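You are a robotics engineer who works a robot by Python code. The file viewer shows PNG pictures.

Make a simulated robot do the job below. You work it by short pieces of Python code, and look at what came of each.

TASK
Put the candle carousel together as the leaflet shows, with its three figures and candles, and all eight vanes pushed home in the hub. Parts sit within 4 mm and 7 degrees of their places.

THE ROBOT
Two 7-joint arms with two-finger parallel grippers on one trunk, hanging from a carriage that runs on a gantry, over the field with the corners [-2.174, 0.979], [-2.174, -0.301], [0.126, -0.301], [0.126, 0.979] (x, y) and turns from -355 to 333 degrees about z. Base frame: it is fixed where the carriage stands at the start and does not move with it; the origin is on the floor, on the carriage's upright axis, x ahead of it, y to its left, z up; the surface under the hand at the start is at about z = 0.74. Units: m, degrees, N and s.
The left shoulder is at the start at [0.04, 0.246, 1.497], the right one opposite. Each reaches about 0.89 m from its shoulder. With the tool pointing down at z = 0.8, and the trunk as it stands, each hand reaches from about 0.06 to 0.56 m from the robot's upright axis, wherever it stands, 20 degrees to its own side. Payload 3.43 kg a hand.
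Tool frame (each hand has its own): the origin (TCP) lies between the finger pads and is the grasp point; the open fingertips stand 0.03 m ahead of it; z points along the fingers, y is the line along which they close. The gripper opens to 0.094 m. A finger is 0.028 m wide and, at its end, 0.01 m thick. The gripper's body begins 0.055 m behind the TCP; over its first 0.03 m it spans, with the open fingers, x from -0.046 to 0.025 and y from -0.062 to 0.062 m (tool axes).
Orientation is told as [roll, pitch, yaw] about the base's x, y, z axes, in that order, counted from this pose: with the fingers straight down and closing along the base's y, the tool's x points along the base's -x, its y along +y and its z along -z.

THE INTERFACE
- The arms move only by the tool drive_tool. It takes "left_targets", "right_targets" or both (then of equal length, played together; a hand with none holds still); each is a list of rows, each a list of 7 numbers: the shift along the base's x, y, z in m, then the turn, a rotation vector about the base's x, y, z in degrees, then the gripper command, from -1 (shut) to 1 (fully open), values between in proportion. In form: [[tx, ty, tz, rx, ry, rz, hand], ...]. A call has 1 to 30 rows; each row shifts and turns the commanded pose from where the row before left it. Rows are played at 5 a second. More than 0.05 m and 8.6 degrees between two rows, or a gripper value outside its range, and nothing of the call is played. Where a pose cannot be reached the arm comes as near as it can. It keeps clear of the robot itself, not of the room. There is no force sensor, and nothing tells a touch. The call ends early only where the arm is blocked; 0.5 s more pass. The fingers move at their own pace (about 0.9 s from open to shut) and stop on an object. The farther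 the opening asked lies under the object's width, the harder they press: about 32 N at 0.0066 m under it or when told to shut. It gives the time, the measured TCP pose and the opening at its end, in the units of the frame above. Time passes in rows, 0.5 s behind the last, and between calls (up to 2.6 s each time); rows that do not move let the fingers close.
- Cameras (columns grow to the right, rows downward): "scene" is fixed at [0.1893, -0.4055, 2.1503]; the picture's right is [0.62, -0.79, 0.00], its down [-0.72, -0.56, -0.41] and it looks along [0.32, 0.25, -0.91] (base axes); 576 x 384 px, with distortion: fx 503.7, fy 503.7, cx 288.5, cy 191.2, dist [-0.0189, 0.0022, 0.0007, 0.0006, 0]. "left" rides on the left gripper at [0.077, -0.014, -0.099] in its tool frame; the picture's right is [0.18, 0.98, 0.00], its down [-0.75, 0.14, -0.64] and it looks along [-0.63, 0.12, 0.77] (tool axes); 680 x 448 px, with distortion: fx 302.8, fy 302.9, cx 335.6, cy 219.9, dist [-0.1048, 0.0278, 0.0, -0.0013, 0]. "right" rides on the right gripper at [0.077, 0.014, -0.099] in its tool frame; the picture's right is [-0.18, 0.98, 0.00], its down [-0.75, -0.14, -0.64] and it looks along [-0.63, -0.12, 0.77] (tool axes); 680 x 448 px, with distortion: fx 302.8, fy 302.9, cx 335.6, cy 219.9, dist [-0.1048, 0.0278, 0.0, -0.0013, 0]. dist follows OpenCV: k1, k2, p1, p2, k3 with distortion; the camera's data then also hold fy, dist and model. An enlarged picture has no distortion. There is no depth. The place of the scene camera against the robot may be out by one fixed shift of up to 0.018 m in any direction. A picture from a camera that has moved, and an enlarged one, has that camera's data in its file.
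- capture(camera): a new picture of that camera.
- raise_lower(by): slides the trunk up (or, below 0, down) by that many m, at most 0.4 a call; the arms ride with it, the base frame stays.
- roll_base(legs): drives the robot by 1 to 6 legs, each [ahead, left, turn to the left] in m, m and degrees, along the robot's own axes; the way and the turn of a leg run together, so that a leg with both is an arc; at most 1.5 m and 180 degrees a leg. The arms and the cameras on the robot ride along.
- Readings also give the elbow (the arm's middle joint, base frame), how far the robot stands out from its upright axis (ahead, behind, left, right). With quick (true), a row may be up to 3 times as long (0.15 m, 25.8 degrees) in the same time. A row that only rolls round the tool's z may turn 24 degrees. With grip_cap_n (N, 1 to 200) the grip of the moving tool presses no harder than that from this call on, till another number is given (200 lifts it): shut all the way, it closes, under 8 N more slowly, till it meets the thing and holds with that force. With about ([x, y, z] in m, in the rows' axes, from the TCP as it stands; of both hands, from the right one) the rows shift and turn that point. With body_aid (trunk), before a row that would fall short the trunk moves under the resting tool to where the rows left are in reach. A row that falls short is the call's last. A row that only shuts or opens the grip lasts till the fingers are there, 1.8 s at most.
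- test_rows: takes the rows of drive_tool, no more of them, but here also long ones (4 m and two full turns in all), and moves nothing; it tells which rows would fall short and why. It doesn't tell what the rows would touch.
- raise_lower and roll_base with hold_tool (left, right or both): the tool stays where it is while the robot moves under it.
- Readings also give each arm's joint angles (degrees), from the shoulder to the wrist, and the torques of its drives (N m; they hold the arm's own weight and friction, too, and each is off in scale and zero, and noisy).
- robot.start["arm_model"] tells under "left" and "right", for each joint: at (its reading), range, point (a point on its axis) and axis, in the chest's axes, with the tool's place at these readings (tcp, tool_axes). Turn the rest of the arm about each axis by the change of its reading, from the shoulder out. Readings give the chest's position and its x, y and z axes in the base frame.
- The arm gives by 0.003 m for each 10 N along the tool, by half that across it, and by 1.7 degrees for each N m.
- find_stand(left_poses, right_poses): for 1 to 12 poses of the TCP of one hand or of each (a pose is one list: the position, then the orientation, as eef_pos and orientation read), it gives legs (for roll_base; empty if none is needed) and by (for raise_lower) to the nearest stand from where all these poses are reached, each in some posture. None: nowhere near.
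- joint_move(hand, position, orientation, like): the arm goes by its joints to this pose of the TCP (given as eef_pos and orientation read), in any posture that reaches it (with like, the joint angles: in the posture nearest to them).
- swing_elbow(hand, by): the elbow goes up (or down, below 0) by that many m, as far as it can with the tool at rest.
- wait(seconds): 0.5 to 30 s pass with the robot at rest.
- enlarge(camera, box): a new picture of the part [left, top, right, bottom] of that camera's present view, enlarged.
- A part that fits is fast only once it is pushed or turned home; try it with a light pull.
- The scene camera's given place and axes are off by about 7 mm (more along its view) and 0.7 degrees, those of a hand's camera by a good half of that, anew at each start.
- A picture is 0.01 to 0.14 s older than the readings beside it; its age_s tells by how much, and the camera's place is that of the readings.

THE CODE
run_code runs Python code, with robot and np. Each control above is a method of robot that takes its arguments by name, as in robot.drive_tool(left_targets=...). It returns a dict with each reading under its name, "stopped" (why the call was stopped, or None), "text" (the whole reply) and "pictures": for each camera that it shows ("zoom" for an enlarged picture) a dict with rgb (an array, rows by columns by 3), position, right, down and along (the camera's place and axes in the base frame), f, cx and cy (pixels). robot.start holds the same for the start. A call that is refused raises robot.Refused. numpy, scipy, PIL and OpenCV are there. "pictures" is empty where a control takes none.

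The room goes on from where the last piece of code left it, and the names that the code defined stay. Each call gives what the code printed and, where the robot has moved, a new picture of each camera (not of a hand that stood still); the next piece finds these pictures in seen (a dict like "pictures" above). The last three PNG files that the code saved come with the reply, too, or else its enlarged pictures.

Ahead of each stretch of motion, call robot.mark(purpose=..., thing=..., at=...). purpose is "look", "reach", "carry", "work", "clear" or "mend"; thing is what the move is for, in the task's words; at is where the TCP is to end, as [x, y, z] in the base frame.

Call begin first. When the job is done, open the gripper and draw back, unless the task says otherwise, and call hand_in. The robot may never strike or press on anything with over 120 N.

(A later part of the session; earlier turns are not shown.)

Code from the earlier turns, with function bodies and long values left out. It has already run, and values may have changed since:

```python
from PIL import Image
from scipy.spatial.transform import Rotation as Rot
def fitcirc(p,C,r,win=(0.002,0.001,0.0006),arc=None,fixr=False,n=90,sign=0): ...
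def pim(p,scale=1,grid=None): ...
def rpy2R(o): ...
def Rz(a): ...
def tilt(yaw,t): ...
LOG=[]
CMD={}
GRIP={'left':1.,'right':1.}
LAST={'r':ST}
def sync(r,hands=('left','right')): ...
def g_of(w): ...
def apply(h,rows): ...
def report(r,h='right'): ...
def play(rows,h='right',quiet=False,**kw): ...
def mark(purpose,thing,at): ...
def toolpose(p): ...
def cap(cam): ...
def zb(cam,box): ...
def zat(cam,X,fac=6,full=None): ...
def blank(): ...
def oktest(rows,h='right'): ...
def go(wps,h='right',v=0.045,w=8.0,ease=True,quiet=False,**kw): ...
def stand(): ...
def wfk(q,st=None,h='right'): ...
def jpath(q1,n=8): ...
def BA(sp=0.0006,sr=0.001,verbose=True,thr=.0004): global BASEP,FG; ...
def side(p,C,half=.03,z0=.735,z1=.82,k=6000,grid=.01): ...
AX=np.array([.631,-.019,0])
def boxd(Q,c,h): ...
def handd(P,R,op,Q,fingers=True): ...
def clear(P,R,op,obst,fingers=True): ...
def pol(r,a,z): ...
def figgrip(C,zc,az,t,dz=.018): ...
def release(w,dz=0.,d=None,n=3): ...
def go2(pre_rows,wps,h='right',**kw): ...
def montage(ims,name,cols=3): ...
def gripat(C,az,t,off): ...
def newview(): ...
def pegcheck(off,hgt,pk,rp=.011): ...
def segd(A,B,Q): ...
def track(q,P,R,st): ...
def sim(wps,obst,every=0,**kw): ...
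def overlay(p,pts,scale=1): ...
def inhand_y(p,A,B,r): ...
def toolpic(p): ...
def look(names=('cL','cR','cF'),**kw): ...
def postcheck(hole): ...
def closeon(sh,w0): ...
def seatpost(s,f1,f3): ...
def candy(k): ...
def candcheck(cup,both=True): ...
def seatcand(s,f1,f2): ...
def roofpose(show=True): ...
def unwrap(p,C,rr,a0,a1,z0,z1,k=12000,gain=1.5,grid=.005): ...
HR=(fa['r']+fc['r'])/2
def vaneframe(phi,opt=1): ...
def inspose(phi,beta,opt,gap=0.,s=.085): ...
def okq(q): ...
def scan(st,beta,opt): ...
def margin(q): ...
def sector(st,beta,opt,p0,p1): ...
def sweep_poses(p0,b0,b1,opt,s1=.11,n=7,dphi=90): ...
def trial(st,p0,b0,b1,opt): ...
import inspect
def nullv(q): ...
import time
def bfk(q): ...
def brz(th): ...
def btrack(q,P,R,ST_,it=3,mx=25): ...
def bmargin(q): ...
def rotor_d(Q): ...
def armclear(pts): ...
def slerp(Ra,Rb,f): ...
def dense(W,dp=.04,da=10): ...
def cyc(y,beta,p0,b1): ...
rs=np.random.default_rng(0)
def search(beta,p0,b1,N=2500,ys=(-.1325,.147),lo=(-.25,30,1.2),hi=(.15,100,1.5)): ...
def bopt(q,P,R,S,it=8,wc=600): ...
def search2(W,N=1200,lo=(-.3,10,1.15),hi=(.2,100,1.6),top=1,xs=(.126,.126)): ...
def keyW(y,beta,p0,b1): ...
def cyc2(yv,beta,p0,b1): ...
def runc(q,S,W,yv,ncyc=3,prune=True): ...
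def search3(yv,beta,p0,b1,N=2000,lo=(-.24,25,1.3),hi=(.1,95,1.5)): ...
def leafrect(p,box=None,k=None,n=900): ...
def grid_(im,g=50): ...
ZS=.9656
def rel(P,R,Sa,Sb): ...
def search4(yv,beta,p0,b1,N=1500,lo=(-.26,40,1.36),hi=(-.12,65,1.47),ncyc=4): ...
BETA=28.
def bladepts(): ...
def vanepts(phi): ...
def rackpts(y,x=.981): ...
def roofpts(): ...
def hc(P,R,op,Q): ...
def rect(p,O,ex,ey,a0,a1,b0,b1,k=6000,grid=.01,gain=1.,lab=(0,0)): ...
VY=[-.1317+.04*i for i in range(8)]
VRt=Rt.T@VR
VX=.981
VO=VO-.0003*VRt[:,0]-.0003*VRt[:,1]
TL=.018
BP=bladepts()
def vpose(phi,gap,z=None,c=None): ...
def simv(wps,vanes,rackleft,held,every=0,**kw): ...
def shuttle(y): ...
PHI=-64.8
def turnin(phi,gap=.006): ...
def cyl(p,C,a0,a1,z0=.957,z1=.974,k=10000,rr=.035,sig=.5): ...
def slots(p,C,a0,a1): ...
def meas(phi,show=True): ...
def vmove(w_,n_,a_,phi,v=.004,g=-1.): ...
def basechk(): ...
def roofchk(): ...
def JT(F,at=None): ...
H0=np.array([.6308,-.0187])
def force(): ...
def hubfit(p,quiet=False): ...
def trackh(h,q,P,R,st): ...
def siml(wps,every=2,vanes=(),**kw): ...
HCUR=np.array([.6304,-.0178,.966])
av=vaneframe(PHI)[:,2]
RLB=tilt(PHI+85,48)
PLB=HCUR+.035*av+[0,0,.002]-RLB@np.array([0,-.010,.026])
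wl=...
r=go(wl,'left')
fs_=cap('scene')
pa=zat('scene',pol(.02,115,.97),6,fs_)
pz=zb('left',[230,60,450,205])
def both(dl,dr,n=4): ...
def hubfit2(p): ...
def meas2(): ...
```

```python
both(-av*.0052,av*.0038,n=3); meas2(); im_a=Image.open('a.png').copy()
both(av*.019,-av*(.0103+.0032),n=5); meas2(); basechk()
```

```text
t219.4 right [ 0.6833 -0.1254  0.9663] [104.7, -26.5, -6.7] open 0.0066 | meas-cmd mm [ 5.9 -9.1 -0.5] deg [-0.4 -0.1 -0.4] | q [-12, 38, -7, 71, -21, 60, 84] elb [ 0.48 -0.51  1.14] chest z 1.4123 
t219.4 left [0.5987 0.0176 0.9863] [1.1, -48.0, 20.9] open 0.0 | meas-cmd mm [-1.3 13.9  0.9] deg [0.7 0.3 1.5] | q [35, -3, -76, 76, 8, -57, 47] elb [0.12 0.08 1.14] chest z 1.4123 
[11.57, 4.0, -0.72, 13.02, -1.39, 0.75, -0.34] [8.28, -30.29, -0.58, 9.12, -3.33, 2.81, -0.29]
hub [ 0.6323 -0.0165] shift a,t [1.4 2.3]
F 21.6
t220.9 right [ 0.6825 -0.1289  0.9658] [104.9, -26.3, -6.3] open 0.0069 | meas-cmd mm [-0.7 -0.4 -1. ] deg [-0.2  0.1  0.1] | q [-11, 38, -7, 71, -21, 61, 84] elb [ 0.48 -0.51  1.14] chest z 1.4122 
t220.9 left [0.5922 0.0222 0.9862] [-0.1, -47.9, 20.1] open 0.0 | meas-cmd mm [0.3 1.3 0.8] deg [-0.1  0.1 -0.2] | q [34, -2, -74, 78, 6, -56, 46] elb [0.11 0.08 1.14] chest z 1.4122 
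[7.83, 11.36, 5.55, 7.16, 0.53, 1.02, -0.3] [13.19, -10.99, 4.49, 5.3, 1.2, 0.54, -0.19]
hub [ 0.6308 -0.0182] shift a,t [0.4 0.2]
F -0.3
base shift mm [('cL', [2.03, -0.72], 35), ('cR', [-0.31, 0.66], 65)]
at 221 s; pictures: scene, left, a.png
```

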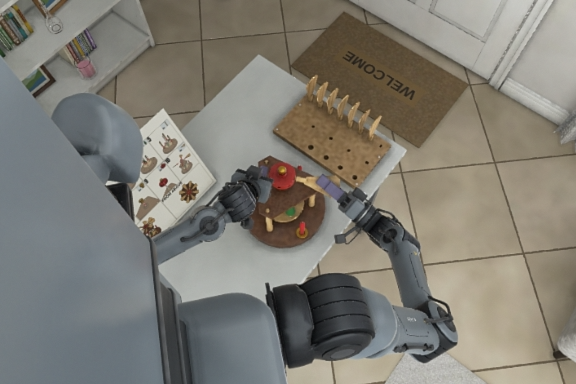

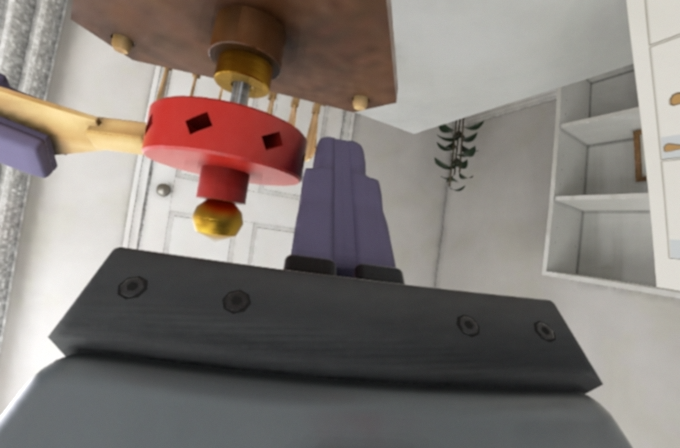

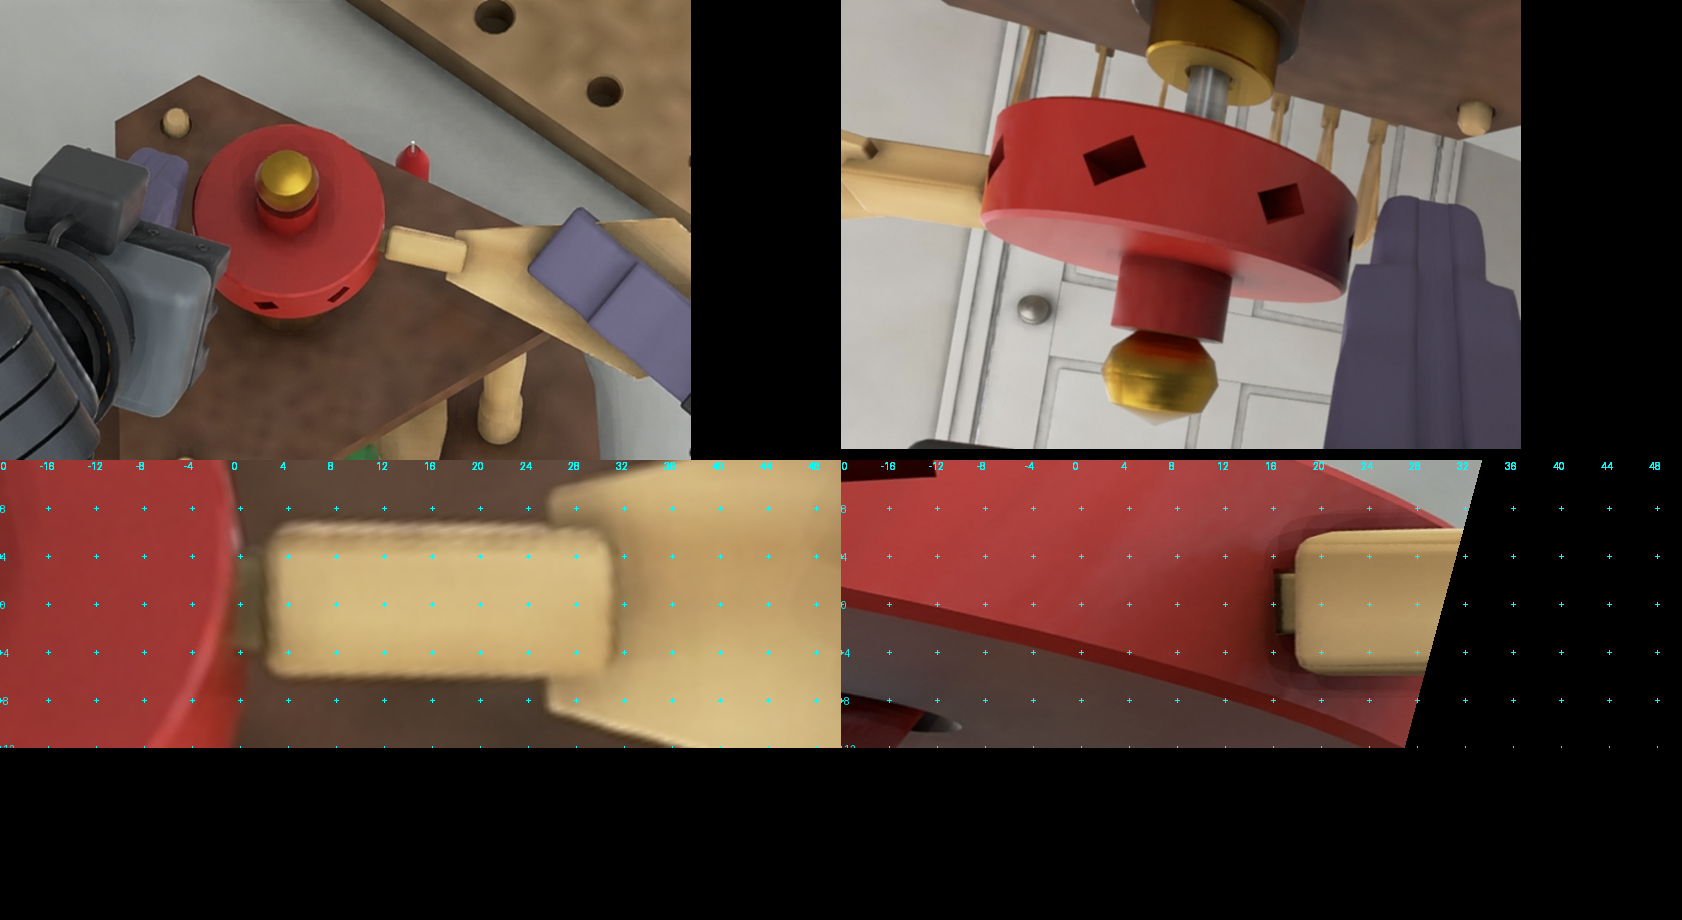

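```python
P0l=CMD['left'][0]
wl=[(P0l+.022*av+[-.008,0,.012],None,None,.02),((.52,.09,1.06),None),((.40,.12,1.14),tilt(28,48))]
siml(wl,every=0,vanes=(PHI,))
mark('clear','hub (steadying hand)',(.40,.12,1.14)); go(wl,'left')
mark('work','first vane',vpose(PHI,-TL)[0])
vmove(0,0,3.6,PHI,v=.003)
mark('clear','first vane',CMD['right'][0])
r=play([[0,0,0,0,0,0,g_of(.018)]]*3)
pa,pb=meas(PHI); pr=cap('right'); pz=zb('right',[240,0,480,158]); montage([pim(pa,1.2),pim(pz)],'b.png',2)
```

```text
9 {'roof': ('tip', 51, 0), 'hub': ('fing', 7, 0), 'leaf': ('upper', 221, 3), 'v-64': ('fing', 58, 0)}
every row is in reach
t223.2 left [0.3997 0.1211 1.1414] [-0.2, -47.8, 28.1] open 0.0 | meas-cmd mm [-0.3  1.1  1.4] deg [-0.2  0.1 -0. ] | q [12, 16, -39, 128, -18, -82, 43] elb [-0.04  0.07  1.09] chest z 1.4122 
t224.0 right [ 0.6796 -0.1257  0.9662] [104.9, -26.3, -6.3] open 0.0069 | meas-cmd mm [-2.1 -0.4 -0.6] deg [-0.2  0.1  0.1] | q [-11, 38, -8, 71, -21, 61, 84] elb [ 0.47 -0.51  1.14] chest z 1.4122 
[7.42, 10.08, 5.72, 7.41, 0.58, 0.96, -0.3]
t225.2 right [ 0.6797 -0.1257  0.9662] [104.9, -26.3, -6.3] open 0.0175 | meas-cmd mm [-2.  -0.4 -0.6] deg [-0.2  0.1  0.1] | q [-11, 38, -8, 71, -21, 61, 84] elb [ 0.47 -0.51  1.14] chest z 1.4122 
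hub top [ 0.6305 -0.0176] bottom [ 0.6305 -0.0174] slots [(-155.18, 0.96623, 45), (-110.52, 0.96592, 41)]
at 225 s; pictures: scene, right, left, a.png, b.png
```

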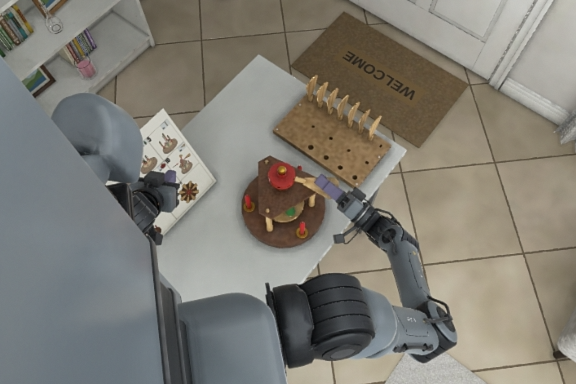

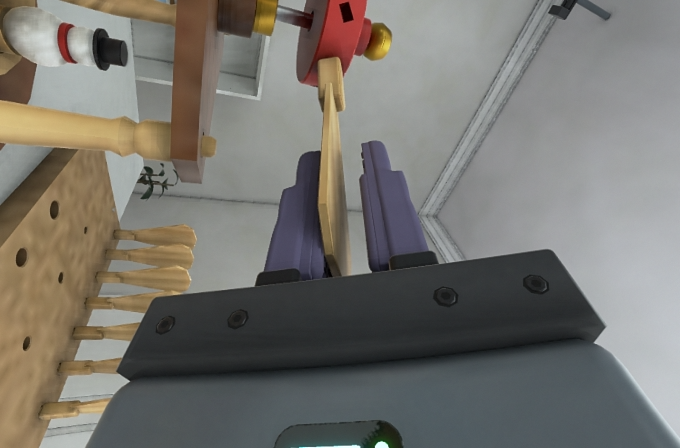

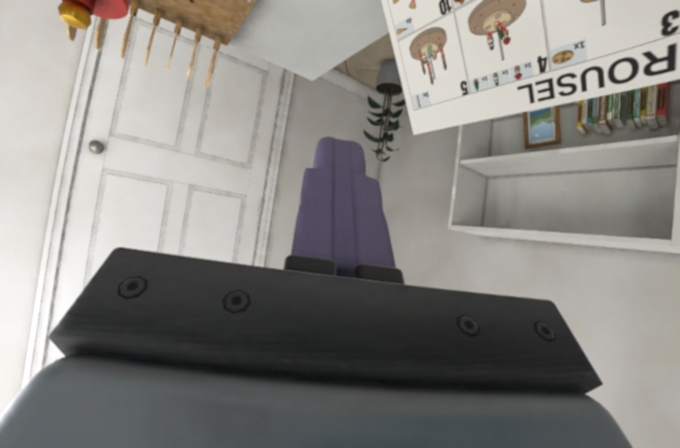

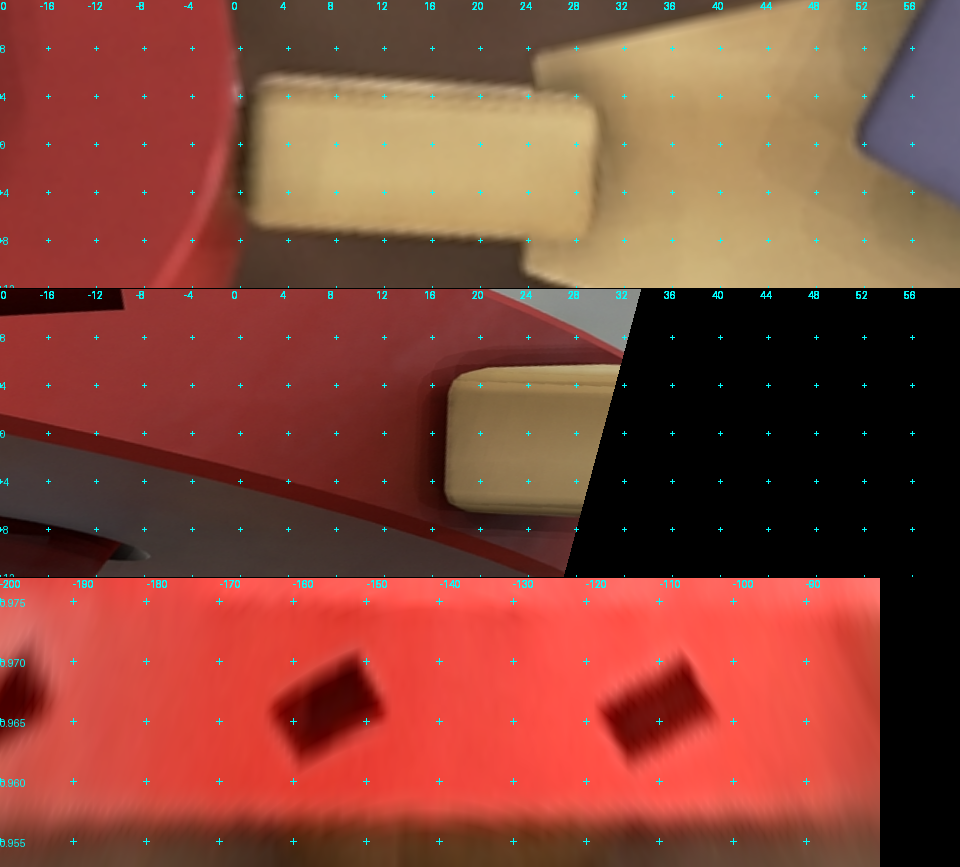

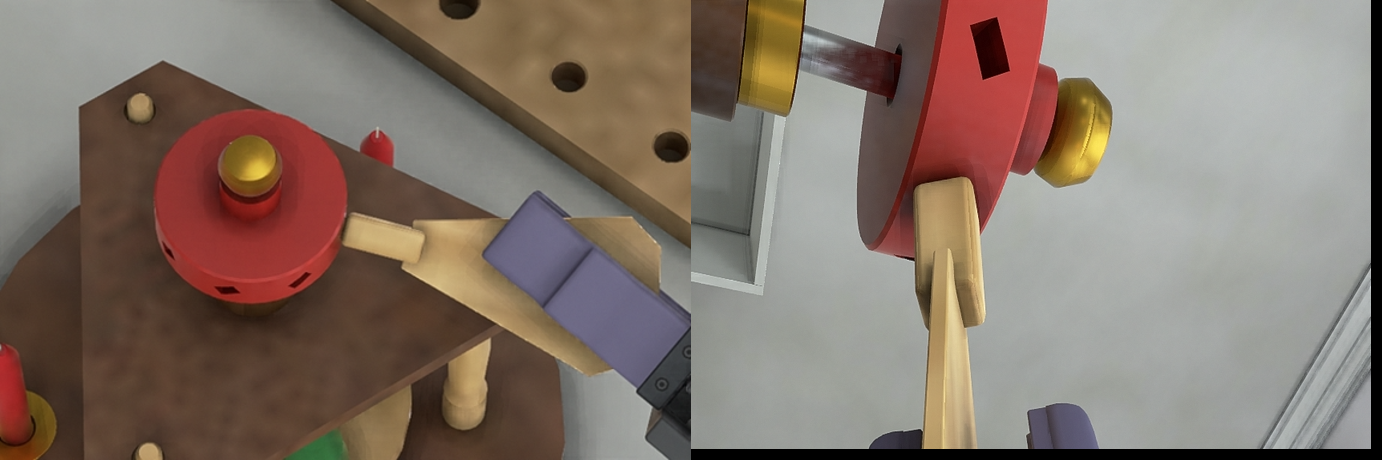

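```python
t0=time.time()
for p0 in(-35,-50,-65,-80):
    W=[inspose(p0,BETA,1,.03)]+sweep_poses(p0,BETA,BETA,1,s1=.085,dphi=-90); W.append((W[-1][0]-.045*W[-1][1][:,2],W[-1][1]))
    print(p0,'near present',search2(W,N=1500,lo=(-.3,44,1.39),hi=(.1,56,1.43),xs=(-.05,.126)))
    print(p0,'any heading',search2(W,N=1500,lo=(-.3,-10,1.39),hi=(.2,60,1.43),xs=(-.05,.126)))
print(time.time()-t0)
# left hand on the knob
st=stand(); ql=np.array(LAST['r']['left_joint angles'])
def knobpose(az,t,z=.996,dz=.018):
    R=tilt(az,t); return np.array([H0[0],H0[1],z])-R@np.array([0,0,dz]),R
for t in(20,30,40):
  for a0 in(65,50,35):
    q=ql*1; P0_,R0_=CMD['left']; out=[]
    for P,R in dense([(P0_,R0_),knobpose(a0,t)]): q=trackh('left',q,P,R,st)
    for az in np.linspace(a0,a0-90,10):
        P,R=knobpose(az,t); q=trackh('left',q,P,R,st); e=np.linalg.norm(wfk(q,st,'left')[0]-P); out.append((q.round(0).astype(int).tolist(),round(e*1e3)))
    print(t,a0,out[0],out[4],out[-1])
blank()
```

```text
-35 near present [(11.6, [0.11, -0.24, 54.93, 1.39], [[30, 41, -55, 22, -1, 103, 111], [-23, 45, -26, 86, 41, 43, 114], [-30, 9, -28, 94, 63, 33, 84]])]
-35 any heading [(9.6, [0.12, -0.18, 57.97, 1.4], [[17, 49, -47, 30, -7, 105, 103], [-37, 40, -12, 85, 39, 53, 115], [-40, 8, -21, 95, 65, 40, 91]])]
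-50 near present [(16.5, [0.12, -0.05, 44.16, 1.39], [[6, 55, -37, 45, -10, 99, 99], [-38, 46, -23, 87, 56, 48, 121], [-42, 7, -23, 97, 67, 41, 90]])]
-50 any heading [(16.1, [0.1, -0.12, 38.11, 1.4], [[32, 42, -60, 30, -25, 98, 87], [-28, 30, -7, 90, 7, 47, 90], [-28, 6, -33, 90, 66, 36, 83]])]
-65 near present [(12.2, [0.0, -0.04, 45.35, 1.39], [[14, 48, -31, 23, -6, 101, 106], [-33, 39, -13, 85, 50, 38, 118], [-27, 2, -18, 91, 71, 29, 85]])]
-65 any heading [(18.7, [0.12, 0.03, 13.52, 1.4], [[35, 37, -66, 32, -1, 96, 110], [-14, 43, -37, 88, 32, 43, 105], [-27, 10, -39, 91, 63, 36, 82]])]
-80 near present [(7.0, [-0.03, 0.06, 46.61, 1.39], [[-5, 50, -7, 24, -11, 100, 102], [-39, 12, 26, 89, 10, 45, 94], [-25, -1, -8, 89, 77, 26, 87]])]
-80 any heading [(18.1, [0.13, 0.17, 8.25, 1.39], [[26, 46, -54, 38, -10, 94, 102], [-24, 45, -28, 90, 40, 42, 110], [-30, 8, -32, 94, 65, 35, 82]])]
9.898125410079956
20 65 ([41, -23, -57, 44, -2, -87, 78], 118) ([39, -23, -50, 54, -26, -77, 57], 28) ([47, -23, -39, 41, -56, -62, 26], 33)
20 50 ([39, -23, -55, 50, -6, -84, 66], 78) ([37, -23, -45, 55, -31, -75, 43], 20) ([52, -23, -34, 31, -59, -59, 11], 63)
20 35 ([37, -23, -53, 54, -11, -81, 53], 47) ([37, -23, -40, 53, -38, -73, 30], 28) ([58, -23, -27, 19, -58, -58, -9], 104)
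30 65 ([43, -23, -69, 46, 1, -85, 84], 95) ([38, -18, -62, 63, -22, -72, 63], 0) ([44, -18, -47, 52, -56, -49, 33], 0)
30 50 ([40, -23, -68, 54, -2, -81, 71], 25) ([36, -17, -55, 65, -28, -67, 48], 0) ([49, -22, -39, 39, -62, -46, 16], 0)
30 35 ([37, -20, -64, 61, -7, -76, 59], 0) ([35, -18, -47, 63, -38, -63, 35], 0) ([59, -23, -31, 17, -62, -43, -7], 63)
40 65 ([45, -23, -81, 46, 3, -85, 90], 88) ([43, -12, -76, 69, -16, -66, 72], 0) ([50, -7, -66, 62, -48, -28, 47], 0)
40 50 ([43, -22, -80, 57, 2, -79, 79], 0) ([40, -9, -69, 72, -23, -57, 59], 0) ([53, -12, -61, 48, -57, -18, 31], 0)
40 35 ([41, -15, -77, 66, -2, -72, 68], 0) ([39, -8, -61, 70, -34, -49, 48], 0) ([65, -23, -64, 13, -65, 0, 9], 35)
at 225 s; pictures: z.png
```

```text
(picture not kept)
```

```python
HCN=np.array([.6305,-.018])
def swingrows(dphi,C=None,g=-1.,step=7.5,P=None,R=None):
    C=np.r_[HCN if C is None else C[:2],0]; P=CMD['right'][0] if P is None else P
    n=int(np.ceil(abs(dphi)/step))+2; wgt=np.r_[.3,.7,np.ones(n-4),.7,.3]; a=dphi*wgt/wgt.sum(); rows=[]; v=P-C
    for d in a: v2=Rz(d)@v; rows.append([*map(float,v2-v),0.,0.,float(d),g]); v=v2
    return rows
for d in(-75,-90):
    rows=swingrows(d); print(d,len(rows),robot.test_rows(right_targets=rows)['text'][:400])
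q=np.array(LAST['r']['right_joint angles']); P,R=CMD['right']
for rw in swingrows(-90):
    P=P+rw[:3]; R=Rz(rw[5])@R; q=track(q,P,R,st); print(q.round(0).astype(int).tolist(),wfk(q,st)[2][3].round(2),round(np.linalg.norm(wfk(q,st)[0]-P)*1e3))
def cyc3(yv,beta,p0):
    Rg=tilt(0,beta); G=np.array([.981,yv,.847]); I=inspose(p0,beta,1,.024); J=inspose(p0,beta,1,.075); sw=sweep_poses(p0,beta,beta,1,s1=.085,dphi=-90); E=(sw[-1][0]-.06*sw[-1][1][:,2],sw[-1][1])
    pre=(G+[-.02,0,.085],Rg); up=(G+[0,0,.028],Rg)
    a=dense([I]+sw+[E,(np.array([.56,-.13,1.07]),slerp(E[1],Rg,.4)),(np.array([.78,yv/2-.05,1.05]),slerp(E[1],Rg,.8)),pre],.05,12)
    b=dense([pre,(G,Rg),up],.05,12)
    c=dense([up,(np.array([.93,min(yv-.03,-.2),.93]),slerp(Rg,I[1],.3)),(np.array([.83,-.22,.962]),slerp(Rg,I[1],.8)),J,I],.05,12)
    return [(P,R,0) for P,R in a]+[(P,R,1) for P,R in b]+[(P,R,0) for P,R in c[1:]]
def search5(yv,beta,p0,N=3000,lo=(-.24,30,1.33),hi=(.05,60,1.46)):
    S=np.c_[np.full(N,.123),rs.uniform(lo,hi,(N,3))]
    W=cyc3(yv,beta,p0); G=[w for w in W if w[2]][2]
    sh=S[:,[0,1,3]]+brz(S[:,2])@np.array([.04,-.246,0]); S=S[np.linalg.norm(sh-(G[0]-.19*G[1][:,2]),axis=1)<.695]; N=len(S)
    q=rs.uniform([-30,20,-70,40,-60,50,40],[40,70,20,80,60,100,130],(N,7))
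    q,e,pts=btrack(q,*W[0][:2],S,it=15); k=(e<.002)&(bmargin(q).min(1)>5)
    o=runc(q[k],S[k],W,yv,2)
    if o is None or len(o[0])==0: return None
    q,S,M,Cc,q0=o; sc=np.minimum(M.min(1),Cc*600); i=np.argmax(sc)
    return (round(float(sc[i]),1),S[i].round(2).tolist(),'q0',q0[i].round(0).astype(int).tolist(),'q1',q[i].round(0).astype(int).tolist(),'M',M[i].round(0).astype(int).tolist(),round(float(Cc[i]),3))
for yv in(-.14,-.22):
  for p0 in(-42,-50,-58): print(yv,p0,search5(yv,28,p0))
blank()
```

```text
-75 12 every row is in reach
-90 14 right hand would fall short: row 13, 14 (row 13: the arm would meet the robot's body; short by 0.011 m and 5.0 degrees; the last pose is in reach with the trunk moved by -0.15 m; with body_aid the robot looks for a place from which the rows are in reach)
[-14, 36, -5, 74, -20, 59, 83] [ 0.46 -0.51  1.14] 0
[-18, 32, -1, 78, -17, 54, 83] [ 0.44 -0.52  1.13] 0
[-24, 26, 2, 84, -13, 49, 81] [ 0.39 -0.53  1.12] 0
[-27, 20, 4, 89, -9, 45, 79] [ 0.35 -0.53  1.12] 0
[-30, 14, 4, 92, -4, 42, 75] [ 0.31 -0.52  1.11] 0
[-31, 8, 4, 95, 0, 40, 72] [ 0.28 -0.5   1.11] 0
[-32, 1, 3, 96, 5, 39, 68] [ 0.25 -0.48  1.11] 0
[-32, -5, 1, 96, 10, 40, 64] [ 0.22 -0.46  1.11] 0
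[-31, -11, 1, 95, 14, 42, 60] [ 0.19 -0.43  1.11] 0
[-30, -18, 0, 93, 19, 45, 57] [ 0.17 -0.4   1.12] 0
[-27, -23, 0, 90, 25, 48, 55] [ 0.16 -0.36  1.12] 3
[-22, -23, -2, 84, 38, 52, 59] [ 0.18 -0.34  1.11] 21
[-18, -23, -4, 79, 51, 53, 65] [ 0.19 -0.32  1.11] 32
[-14, -23, -6, 74, 61, 53, 71] [ 0.2  -0.31  1.1 ] 31
-0.14 -42 None
-0.14 -50 None
-0.14 -58 None
-0.22 -42 None
-0.22 -50 None
-0.22 -58 None
at 225 s; pictures: scene, z.png
```

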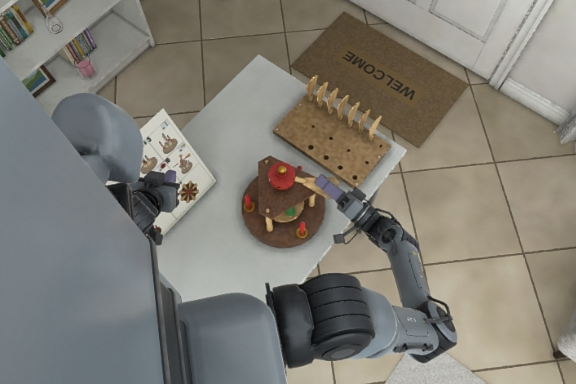

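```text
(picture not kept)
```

```python
def posrows(poses,g=-1.):
    P0,R0_=CMD['right']; rows=[]
    for P,R in poses: rows.append([*map(float,P-P0),*map(float,Rot.from_matrix(R@R0_.T).as_rotvec(degrees=True)),g]); P0,R0_=P,R
    return rows
def virt(poses,dy,dx=0): return [(P-np.array([dx,dy,0]),R) for P,R in poses]
import re
def tr(poses):
    t=robot.test_rows(right_targets=posrows(poses))['text'].split('\n')[0]; return 'ok' if t.startswith('every') else t[28:150]
for ys in(-.233,-.18,-.13,-.08,-.03):
    dy=ys+.233
    for p0 in(-42,-50):
        angs=list(np.arange(p0,-171,-8.))
        poses=[vpose(p0,.06),vpose(p0,-TL)]+[vpose(a,-TL) for a in angs[1:]]
        t=tr(virt(poses,dy)); m=re.search(r'row (\d+)',t); print(ys,p0,'first fail at',angs[max(0,int(m.group(1))-2)] if m else None,t[t.find('('):])
blank()
```

```text
-0.233 -42 first fail at -42.0 (row 1: the arm is stretched; short by 0.009 m and 2.0 degrees; no clear posture reaches the last pose 
-0.233 -50 first fail at -154.0 (row 15: the arm would meet the robot's body; short by 0.016 m and 8.0 degrees; no clear posture reaches t
-0.18 -42 first fail at -42.0 (row 1: the arm is stretched; short by 0.01 m and 2.0 degrees; no clear posture reaches the last pose f
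-0.18 -50 first fail at -154.0 (row 15: the arm would meet the robot's body; short by 0.008 m and 4.0 degrees; no clear posture reaches t
-0.13 -42 first fail at -42.0 (row 1: joint 6 at its end (1 is at the shoulder); short by 0.015 m and 2.0 degrees; no clear posture reach
-0.13 -50 first fail at -162.0 (row 16: the arm would meet the robot's body; short by 0.017 m and 8.0 degrees; no clear posture reaches the l
-0.08 -42 first fail at -42.0 (row 1: joint 6 at its end (1 is at the shoulder); short by 0.025 m and 3.0 degrees; the last pose is i
-0.08 -50 first fail at -162.0 (row 16: the arm would meet the robot's body; short by 0.009 m and 4.0 degrees; the last pose is in reach with
-0.03 -42 first fail at -42.0 (row 1: joint 6 at its end (1 is at the shoulder); short by 0.042 m and 4.0 degrees; the last pose i
-0.03 -50 first fail at -50.0 (row 1: joint 6 at its end (1 is at the shoulder); short by 0.009 m and 1.0 degrees; the last pose is i
at 225 s; pictures: scene, z.png
```

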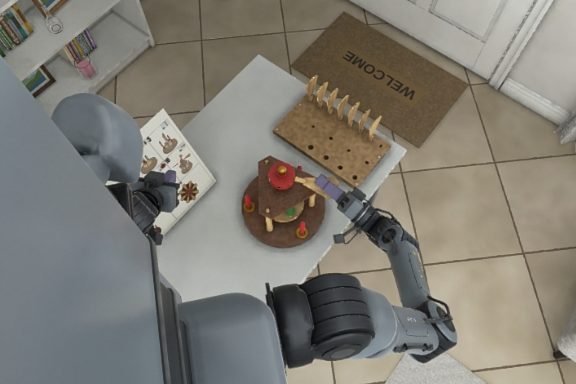

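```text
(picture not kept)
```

```python
AX=np.array([.6305,-.018]) if len(AX)==2 else np.r_[.6305,-.018,AX[2]]
KN=np.array([pol(.035,a,z) for a in range(0,360,15) for z in(.956,.975)]+[pol(.012,a,z) for a in range(0,360,45) for z in(.985,1.003)])
def vanepts(phi):
    Q=pol(.035,phi,ZS)+BP@vaneframe(phi).T; Q[:,2]-=.07*np.maximum(0,-BP[:,2]); return Q   # with the droop
def leave(P,R,phi,pre,op=.018):
    V=vaneframe(phi); w_,n_,a_=V.T; Rg=tilt(0,BETA)
    E1=P-.030*a_+.034*w_-.002*n_; E2=E1-.008*a_+.04*w_+[0,0,.025]
    return [(E1,R,g_of(.036),.03),(E2,slerp(R,Rg,.14),g_of(.036)),(np.array([.70,(E2[1]+pre[1])/2-.02,1.065]),slerp(R,Rg,.6),g_of(.026)),(pre+[-.07,-.005,.045],slerp(R,Rg,.95),g_of(op)),(pre,Rg,g_of(op))]
def simfrom(P,R,q,g,wps,*a,**k):
    sv=(CMD['right'],GRIP['right'],LAST['r']); CMD['right']=(P,R); GRIP['right']=g; LAST['r']=dict(sv[2]); LAST['r']['right_joint angles']=q
    try: return simv(wps,*a,**k)
    finally: CMD['right'],GRIP['right'],LAST['r']=sv
P,R=CMD['right']; P=P+.0025*av; q=np.array(LAST['r']['right_joint angles']); poses=[(P,R)]
for rw in swingrows(-80,P=P):
    P=P+rw[:3]; R=Rz(rw[5])@R; q=track(q,P,R,st); poses.append((P,R))
pre=np.array([.961,st[1]-.012,.932]); wl=leave(P,R,-145.3,pre)
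print(tr(poses+[(a[0],a[1]) for a in wl]))
simfrom(P,R,q,g_of(.036),wl,[-145,-100,-55,-10,-190,35],range(1,8),False,every=2)
blank()
```

```text
ok
0 [-25, -23, -4, 88, 37, 49, 60] [ 0.17 -0.35  1.12]
2 [-36, -19, -9, 103, 36, 39, 56] [ 0.15 -0.41  1.14]
4 [-42, -12, -9, 121, 34, 13, 45] [ 0.15 -0.47  1.15]
6 [-39, -5, -1, 130, 31, -15, 39] [ 0.19 -0.48  1.13]
8 [-32, 3, 9, 133, 26, -43, 37] [ 0.26 -0.49  1.11]
10 [-22, 12, 21, 123, 2, -60, 51] [ 0.34 -0.49  1.1 ]
12 [-6, 16, 29, 105, -19, -68, 53] [ 0.41 -0.44  1.09]
14 [7, 25, 26, 81, -22, -68, 48] [ 0.5  -0.41  1.12]
16 [17, 30, 19, 62, -18, -62, 45] [ 0.54 -0.39  1.14]
17 rows; end q [17, 30, 19, 62, -18, -62, 45] margins [24, -13, 99, 11, 47, 36, 99] arm 89 {'roof': ('fing', 35, 0), 'hub': ('tip', 53, 0), 'v-145': ('fing', 10, 2), 'v-100': ('tip', 24, 0), 'v-190': ('body', 46, 0)}
right hand would fall short: row 12, 13, 14, 15, 16, 17 (row 12: the arm is stretched; short by 0.042 m and 6.0 degrees; no clear posture reaches the last pose
at 225 s; pictures: scene, z.png
```

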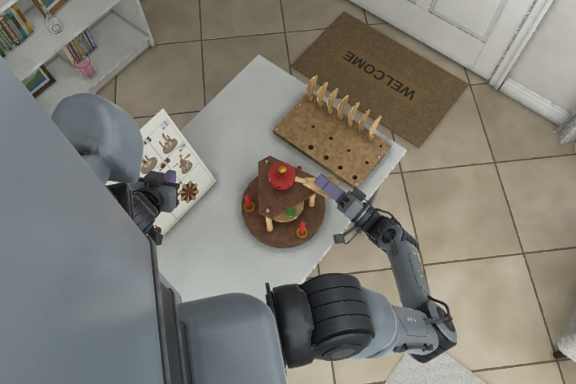

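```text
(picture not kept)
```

```python
rows=[[0,0,0,0,0,0,-1.]]*2+[[*map(float,.002*av),0,0,0,-1.]]
rows+=swingrows(-80,P=CMD['right'][0]+.002*av,step=7)
print(oktest(rows))
mark('work','rotor (turn by the first vane)',CMD['right'][0]+np.sum(rows,0)[:3])
r=play(rows)
mark('clear','first vane',CMD['right'][0])
r=play([[0,0,0,0,0,0,g_of(.036)]]*3)
def rotorpic(fac=3):
    fs_=cap('scene'); pw=zat('scene',pol(0,0,.966),fac,fs_); pa=zat('scene',pol(0,0,.966),6,fs_); return pw,pa
newview(); pw,pa=rotorpic(); C,s=hubfit(pa); pz=zb('right',[240,0,480,158])
montage([pim(pw,1.2),pim(pa,1.2),pim(pz)],'a.png',2)
```

```text
(True, 'every row is in reach')
t230.3 right [ 0.5348 -0.0866  0.9654] [104.8, -26.2, -86.3] open 0.0066 | meas-cmd mm [-0.6 -0.8 -1.4] deg [0.1 0.3 0.1] | q [-16, -9, -26, 78, 73, 36, 80] elb [ 0.24 -0.37  1.09] chest z 1.4119 
t231.5 right [ 0.5351 -0.0868  0.9654] [104.8, -26.2, -86.3] open 0.0356 | meas-cmd mm [-0.3 -1.  -1.4] deg [0.1 0.3 0.1] | q [-16, -9, -26, 78, 73, 36, 80] elb [ 0.24 -0.37  1.09] chest z 1.4119 
hub top [ 0.6316 -0.0177] bottom [ 0.6313 -0.0178] slots [(-190.73, 0.96531, 38), (-101.36, 0.96528, 38)]
at 232 s; pictures: scene, right, a.png
```

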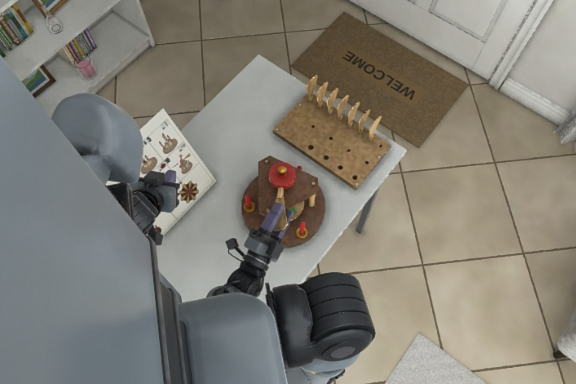

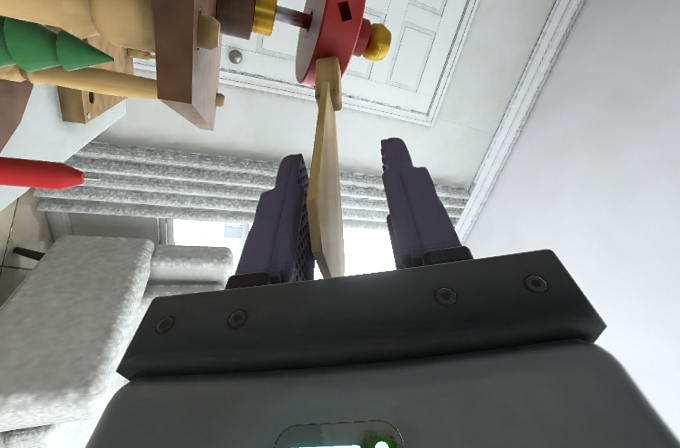

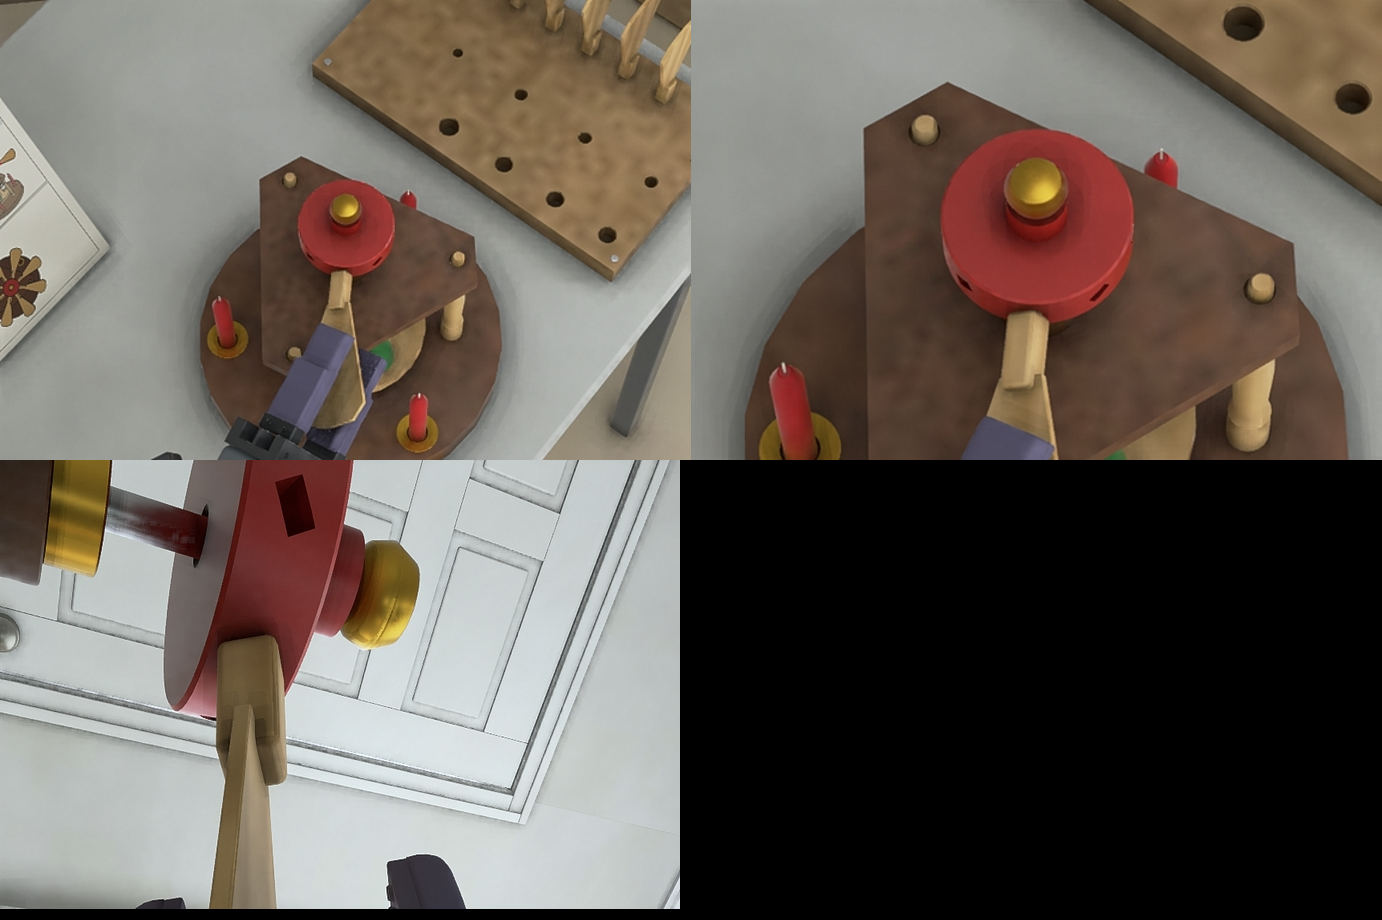

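```python
st=stand(); pre=np.array([.961,LAST['r']['robot x, y, heading'][1]-.006,.932]); wl=leave(*CMD['right'],-146,pre)
ok,best=simv(wl,[-146],range(1,8),False,every=3)
assert ok and min(v[1] for v in best.values())>=5
mark('reach','second vane',(VX,VY[1],.847))
go(wl)
pw,pa=rotorpic(); C,s=hubfit(pa); montage([pim(pw,1.2),pim(pa,1.2)],'a.png',2)
```

```text
0 [-18, -8, -26, 80, 73, 36, 79] [ 0.24 -0.38  1.09]
3 [-31, 7, -32, 111, 69, 16, 61] [ 0.26 -0.5   1.11]
6 [-34, 22, -21, 129, 61, -21, 47] [ 0.33 -0.55  1.13]
9 [-34, 39, 1, 129, 30, -58, 67] [ 0.43 -0.59  1.18]
12 [-11, 34, 20, 103, -36, -63, 88] [ 0.47 -0.51  1.14]
15 [15, 40, 6, 65, -36, -56, 75] [ 0.57 -0.43  1.17]
17 rows; end q [19, 40, 4, 58, -34, -54, 72] margins [32, 2, 99, 12, 11, 52, 84] arm 91 {'roof': ('fing', 36, 0), 'hub': ('tip', 53, 0), 'v-146': ('fing', 12, 0)}
every row is in reach
t235.6 right [ 0.962  -0.2402  0.9327] [-0.2, -28.2, -0.1] open 0.0187 | meas-cmd mm [ 1.  -1.1  0.7] deg [-0.2 -0.2 -0.2] | q [18, 37, 8, 59, -30, -57, 64] elb [ 0.57 -0.41  1.17] chest z 1.4123 
hub top [ 0.6316 -0.0177] bottom [ 0.6313 -0.0178] slots [(-190.48, 0.96538, 36), (-101.47, 0.96512, 37)]
at 236 s; pictures: scene, right, a.png
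```

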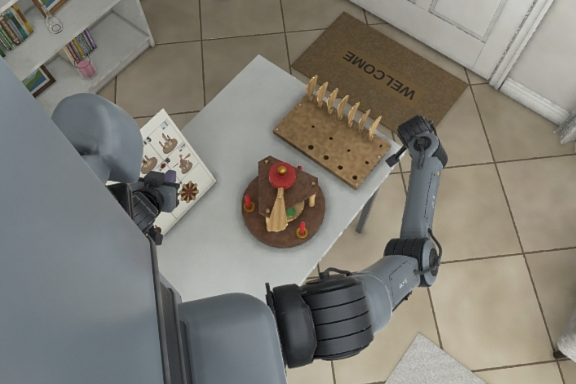

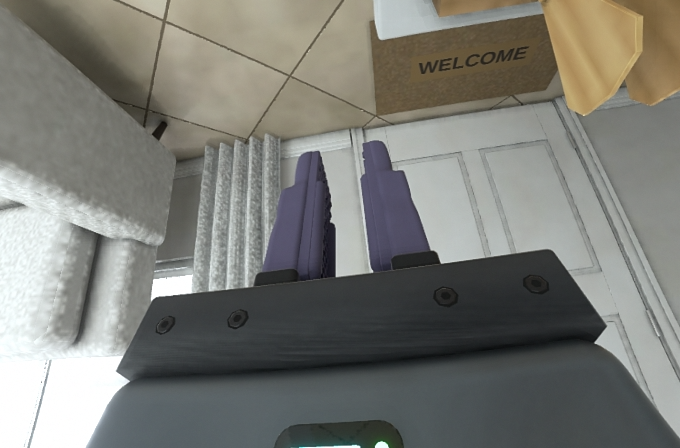

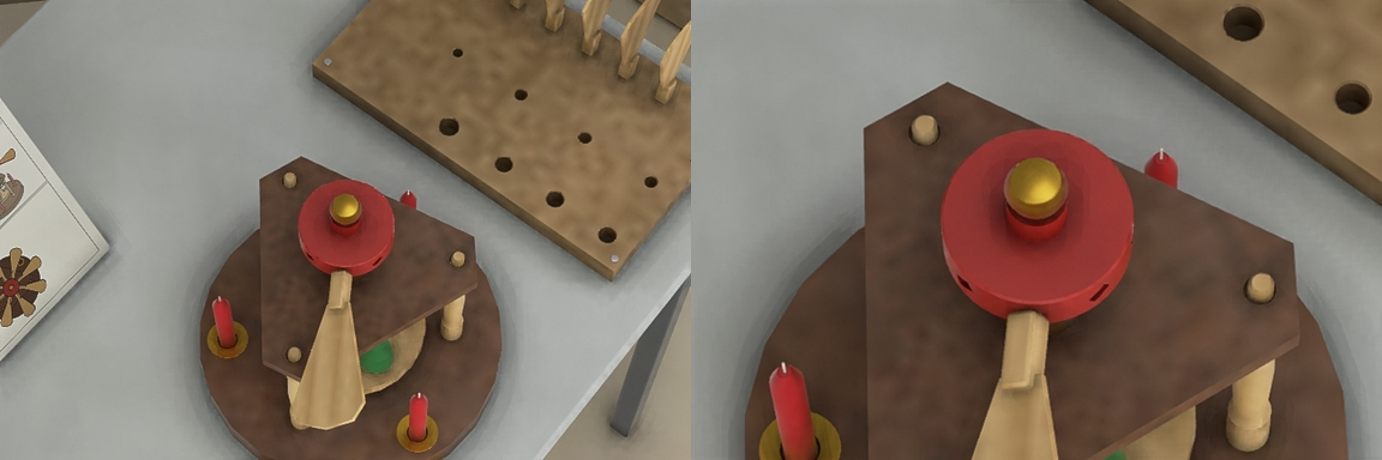

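```python
VY=[-.1315+.04*i for i in range(8)]; NAMES='first second third fourth fifth sixth seventh eighth'.split()
def toolest():
    r=LAST['r']; p=cap('right'); P1,R1=toolpose(p); P2,R2=np.array(r['right_eef_pos']),rpy2R(r['right_orientation']); return (P1+P2)/2,Rot.from_matrix([R1,R2]).mean().as_matrix()
def shuttle(y):
    x0,y0,t0=LAST['r']['robot x, y, heading']; d=Rz(-t0)[:2,:2]@np.array([.1245-x0,y-y0])
    r=robot.roll_base(legs=[[float(d[0]),float(d[1]),0.]]); LAST['r']=r
    if r['stopped']: print(r['text'])
    sync(r); CMD['right']=toolest(); report(r); print('stand',r['robot x, y, heading']); return r
def tovane(i):
    q=np.array(LAST['r']['right_joint angles']); pts=wfk(q)[2]; dy=VY[i]-CMD['right'][0][1]
    ac=min(armclear((pts+[0,d,0])[None])[0] for d in np.linspace(0,dy,12)); print('arm over rotor mm',round(ac*1e3)); assert ac>.015
    mark('reach',NAMES[i]+' vane',(VX,VY[i],.847))
    if abs(dy)>.01: shuttle(LAST['r']['robot x, y, heading'][1]+dy)
def pickv(i,vanes):
    global VO,VRt
    Rg=tilt(0,BETA); G=np.array([VX,VY[i],.847]); w=[(G+[-.014,0,.06],Rg,g_of(.016),.025),(G,Rg,g_of(.016),.03)]
    ok,best=simv(w,vanes,range(i,8),False); assert ok and best['rack'][1]>=4
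    go(w,quiet=True); play([[0,0,0,0,0,0,-1.]]*2); Pt,Rt=toolest()
    VO=(np.array([VX,VY[i],.7618])-Pt)@Rt; VO[1]=-.0002; a=Rt.T@np.array([0,0,-1.]); a[1]=0; a/=np.linalg.norm(a); VRt=np.c_[np.cross([0,1.,0],a)*-1,[0,1.,0],a]
    if np.linalg.det(VRt)<0: VRt[:,0]*=-1
    print('VO',VO,VRt[:,0],VRt[:,2]); assert .005<LAST['r']['right_opening']<.008
    mark('carry',NAMES[i]+' vane',G+[0,0,.03]); go([(G+[0,0,.03],Rg,None,.016)])
    newview(); pb=zb('right',[272,0,385,75]); pr=cap('right')
    montage([rect(toolpic(pb),VO+TL*VRt[:,2]-.004*VRt[:,0],-VRt[:,2],VRt[:,1],-.02,.04,-.012,.012,k=12000,grid=.004)],'a.png')
print(VRt)
tovane(1); pickv(1,[-146])
```

```text
[[-0.8823 -0.0034  0.4706]
 [-0.0019  1.      0.0036]
 [ 0.4706 -0.0023  0.8823]]
arm over rotor mm 87
t237.4 right [ 0.965  -0.0923  0.9324] [-0.3, -28.3, -0.1] open 0.0187 | meas-cmd mm [ 1.  -0.2 -0.4] deg [-0.  -0.1 -0.1] | q [18, 37, 8, 59, -30, -57, 64] elb [ 0.57 -0.26  1.17] chest z 1.4116 
stand [0.1217, -0.0861, 50.2]
5 rows; end q [32, 34, -3, 28, -17, -39, 53] margins [84, 44, 99, 20, 55, 59, 99] arm 40 {'rack': ('tip', 8, 1)}
every row is in reach
t240.1 right [ 0.9821 -0.0907  0.8456] [-0.1, -28.0, -0.1] open 0.0064 | meas-cmd mm [ 1.1  0.8 -1.4] deg [-0.1  0.  -0.1] | q [33, 34, -3, 26, -16, -38, 52] elb [ 0.6  -0.19  1.19] chest z 1.4116 
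VO [ 0.0397 -0.0002  0.0737] [ 0.883   0.     -0.4694] [0.4694 0.     0.883 ]
t241.3 right [ 0.9803 -0.0915  0.8762] [0.0, -28.0, -0.1] open 0.0064 | meas-cmd mm [-0.7  0.  -0.8] deg [-0.  -0.  -0.1] | q [26, 36, 0, 40, -20, -46, 57] elb [ 0.59 -0.22  1.18] chest z 1.4116
at 241 s; pictures: scene, right, left, a.png
```

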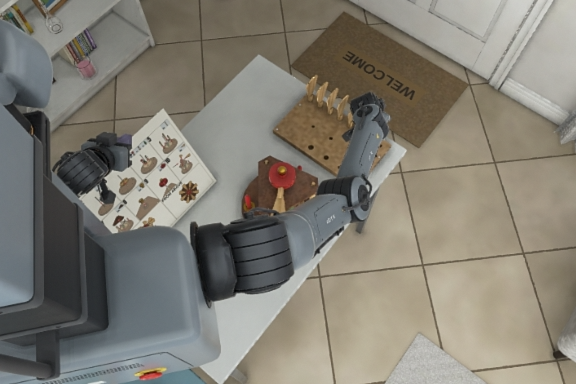

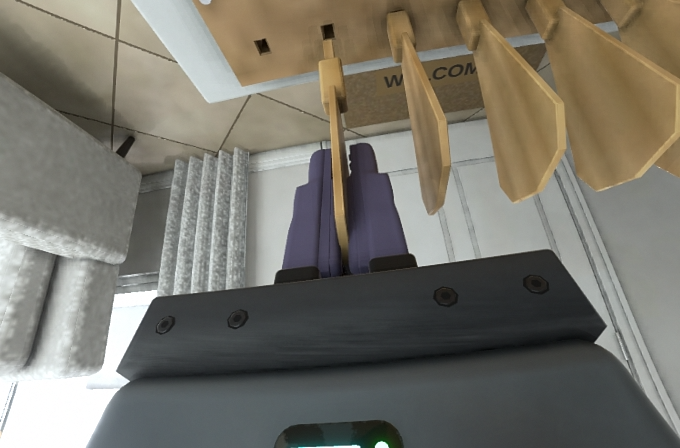

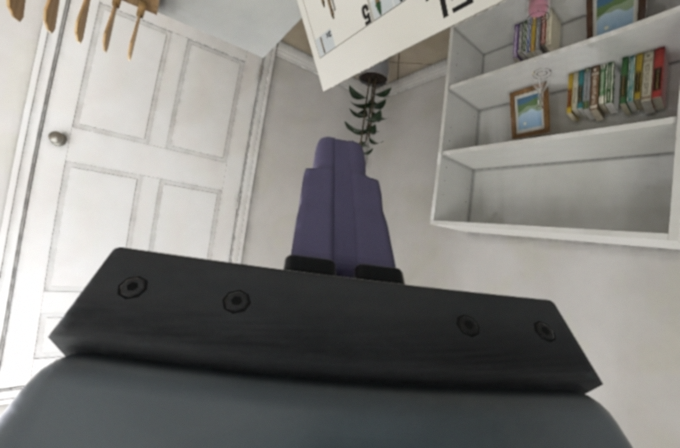

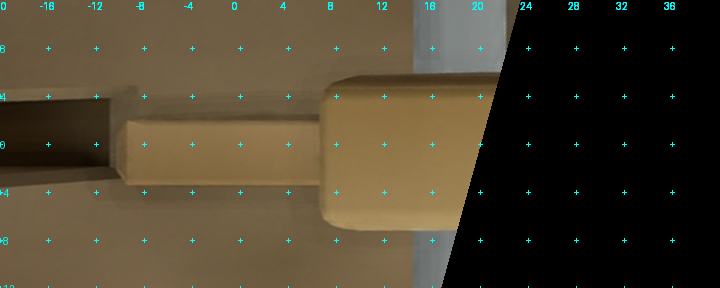

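```python
VRt[:,0]*=-1; print(VRt,np.linalg.det(VRt))
src=inspect.getsource(pickv).replace("if np.linalg.det(VRt)<0","if np.linalg.det(VRt)>0"); exec(src)
pb=zb('right',[272,0,385,75]); montage([rect(toolpic(pb),VO+TL*VRt[:,2]-.004*VRt[:,0],-VRt[:,2],VRt[:,1],-.02,.04,-.012,.012,k=12000,grid=.004)],'a.png')
def turnin(phi,gap=.007,c=None,gj=.05):
    I=vpose(phi,gap,c=c); J=vpose(phi,gj,c=c); K=vpose(phi,.085,c=c); P0,R0_=CMD['right']
    return [(np.array([.95,P0[1]-.065,.915]),slerp(R0_,I[1],.2)),(np.array([.85,-.20,.96]),slerp(R0_,I[1],.62)),(K[0]+[.012,.012,0],slerp(R0_,I[1],.9)),(J[0],I[1]),(I[0],I[1],None,.025)]
def fulltest(w,phi,dphi=-90,dy=0):
    P,R=vpose(phi,-TL-.002); poses=[(a[0],a[1]) for a in w]+[(P,R)]; C=np.r_[HCN,0]
    for d in np.linspace(0,dphi,9)[1:]: poses.append((C+Rz(d)@(P-C),Rz(d)@R))
    pre=np.array([.961,LAST['r']['robot x, y, heading'][1]+dy-.006,.932]); poses+=[(a[0],a[1]) for a in leave(*poses[-1],phi+dphi,pre)]
    return tr(virt(poses,dy))
PHI=-56.2; w=turnin(PHI,c=C); simv(w,[-146,-101,-11],range(2,8),True,every=2); print(fulltest(w,PHI),fulltest(w,PHI,-97))
```

```text
[[-0.883   0.      0.4694]
 [-0.      1.      0.    ]
 [ 0.4694  0.      0.883 ]] -1.0
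0 [22, 37, 5, 44, -25, -45, 58] [ 0.58 -0.24  1.17]
2 [9, 40, 22, 55, -44, -34, 62] [ 0.56 -0.3   1.17]
4 [2, 40, 34, 55, -58, -19, 62] [ 0.54 -0.33  1.17]
6 [-1, 42, 40, 49, -70, -3, 57] [ 0.54 -0.35  1.17]
8 [3, 48, 35, 31, -83, 16, 44] [ 0.56 -0.35  1.2 ]
10 [3, 57, -10, 30, -73, 68, 49] [ 0.58 -0.36  1.22]
12 [1, 57, -27, 36, -54, 93, 59] [ 0.57 -0.36  1.22]
14 [1, 55, -32, 40, -48, 101, 60] [ 0.56 -0.36  1.2 ]
16 [-2, 53, -26, 45, -55, 95, 54] [ 0.56 -0.36  1.2 ]
17 rows; end q [-2, 53, -26, 45, -55, 95, 54] margins [64, 47, 99, 17, 1, 14, 99] arm 62 {'roof': ('fing', 45, 16), 'hub': ('VANE', 11, 16), 'v-146': ('VANE', 42, 16), 'v-101': ('VANE', 24, 16), 'v-11': ('VANE', 22, 16), 'rack': ('fing', 21, 0)}
every row is in reach
ok ok
at 241 s; pictures: scene, a.png
```

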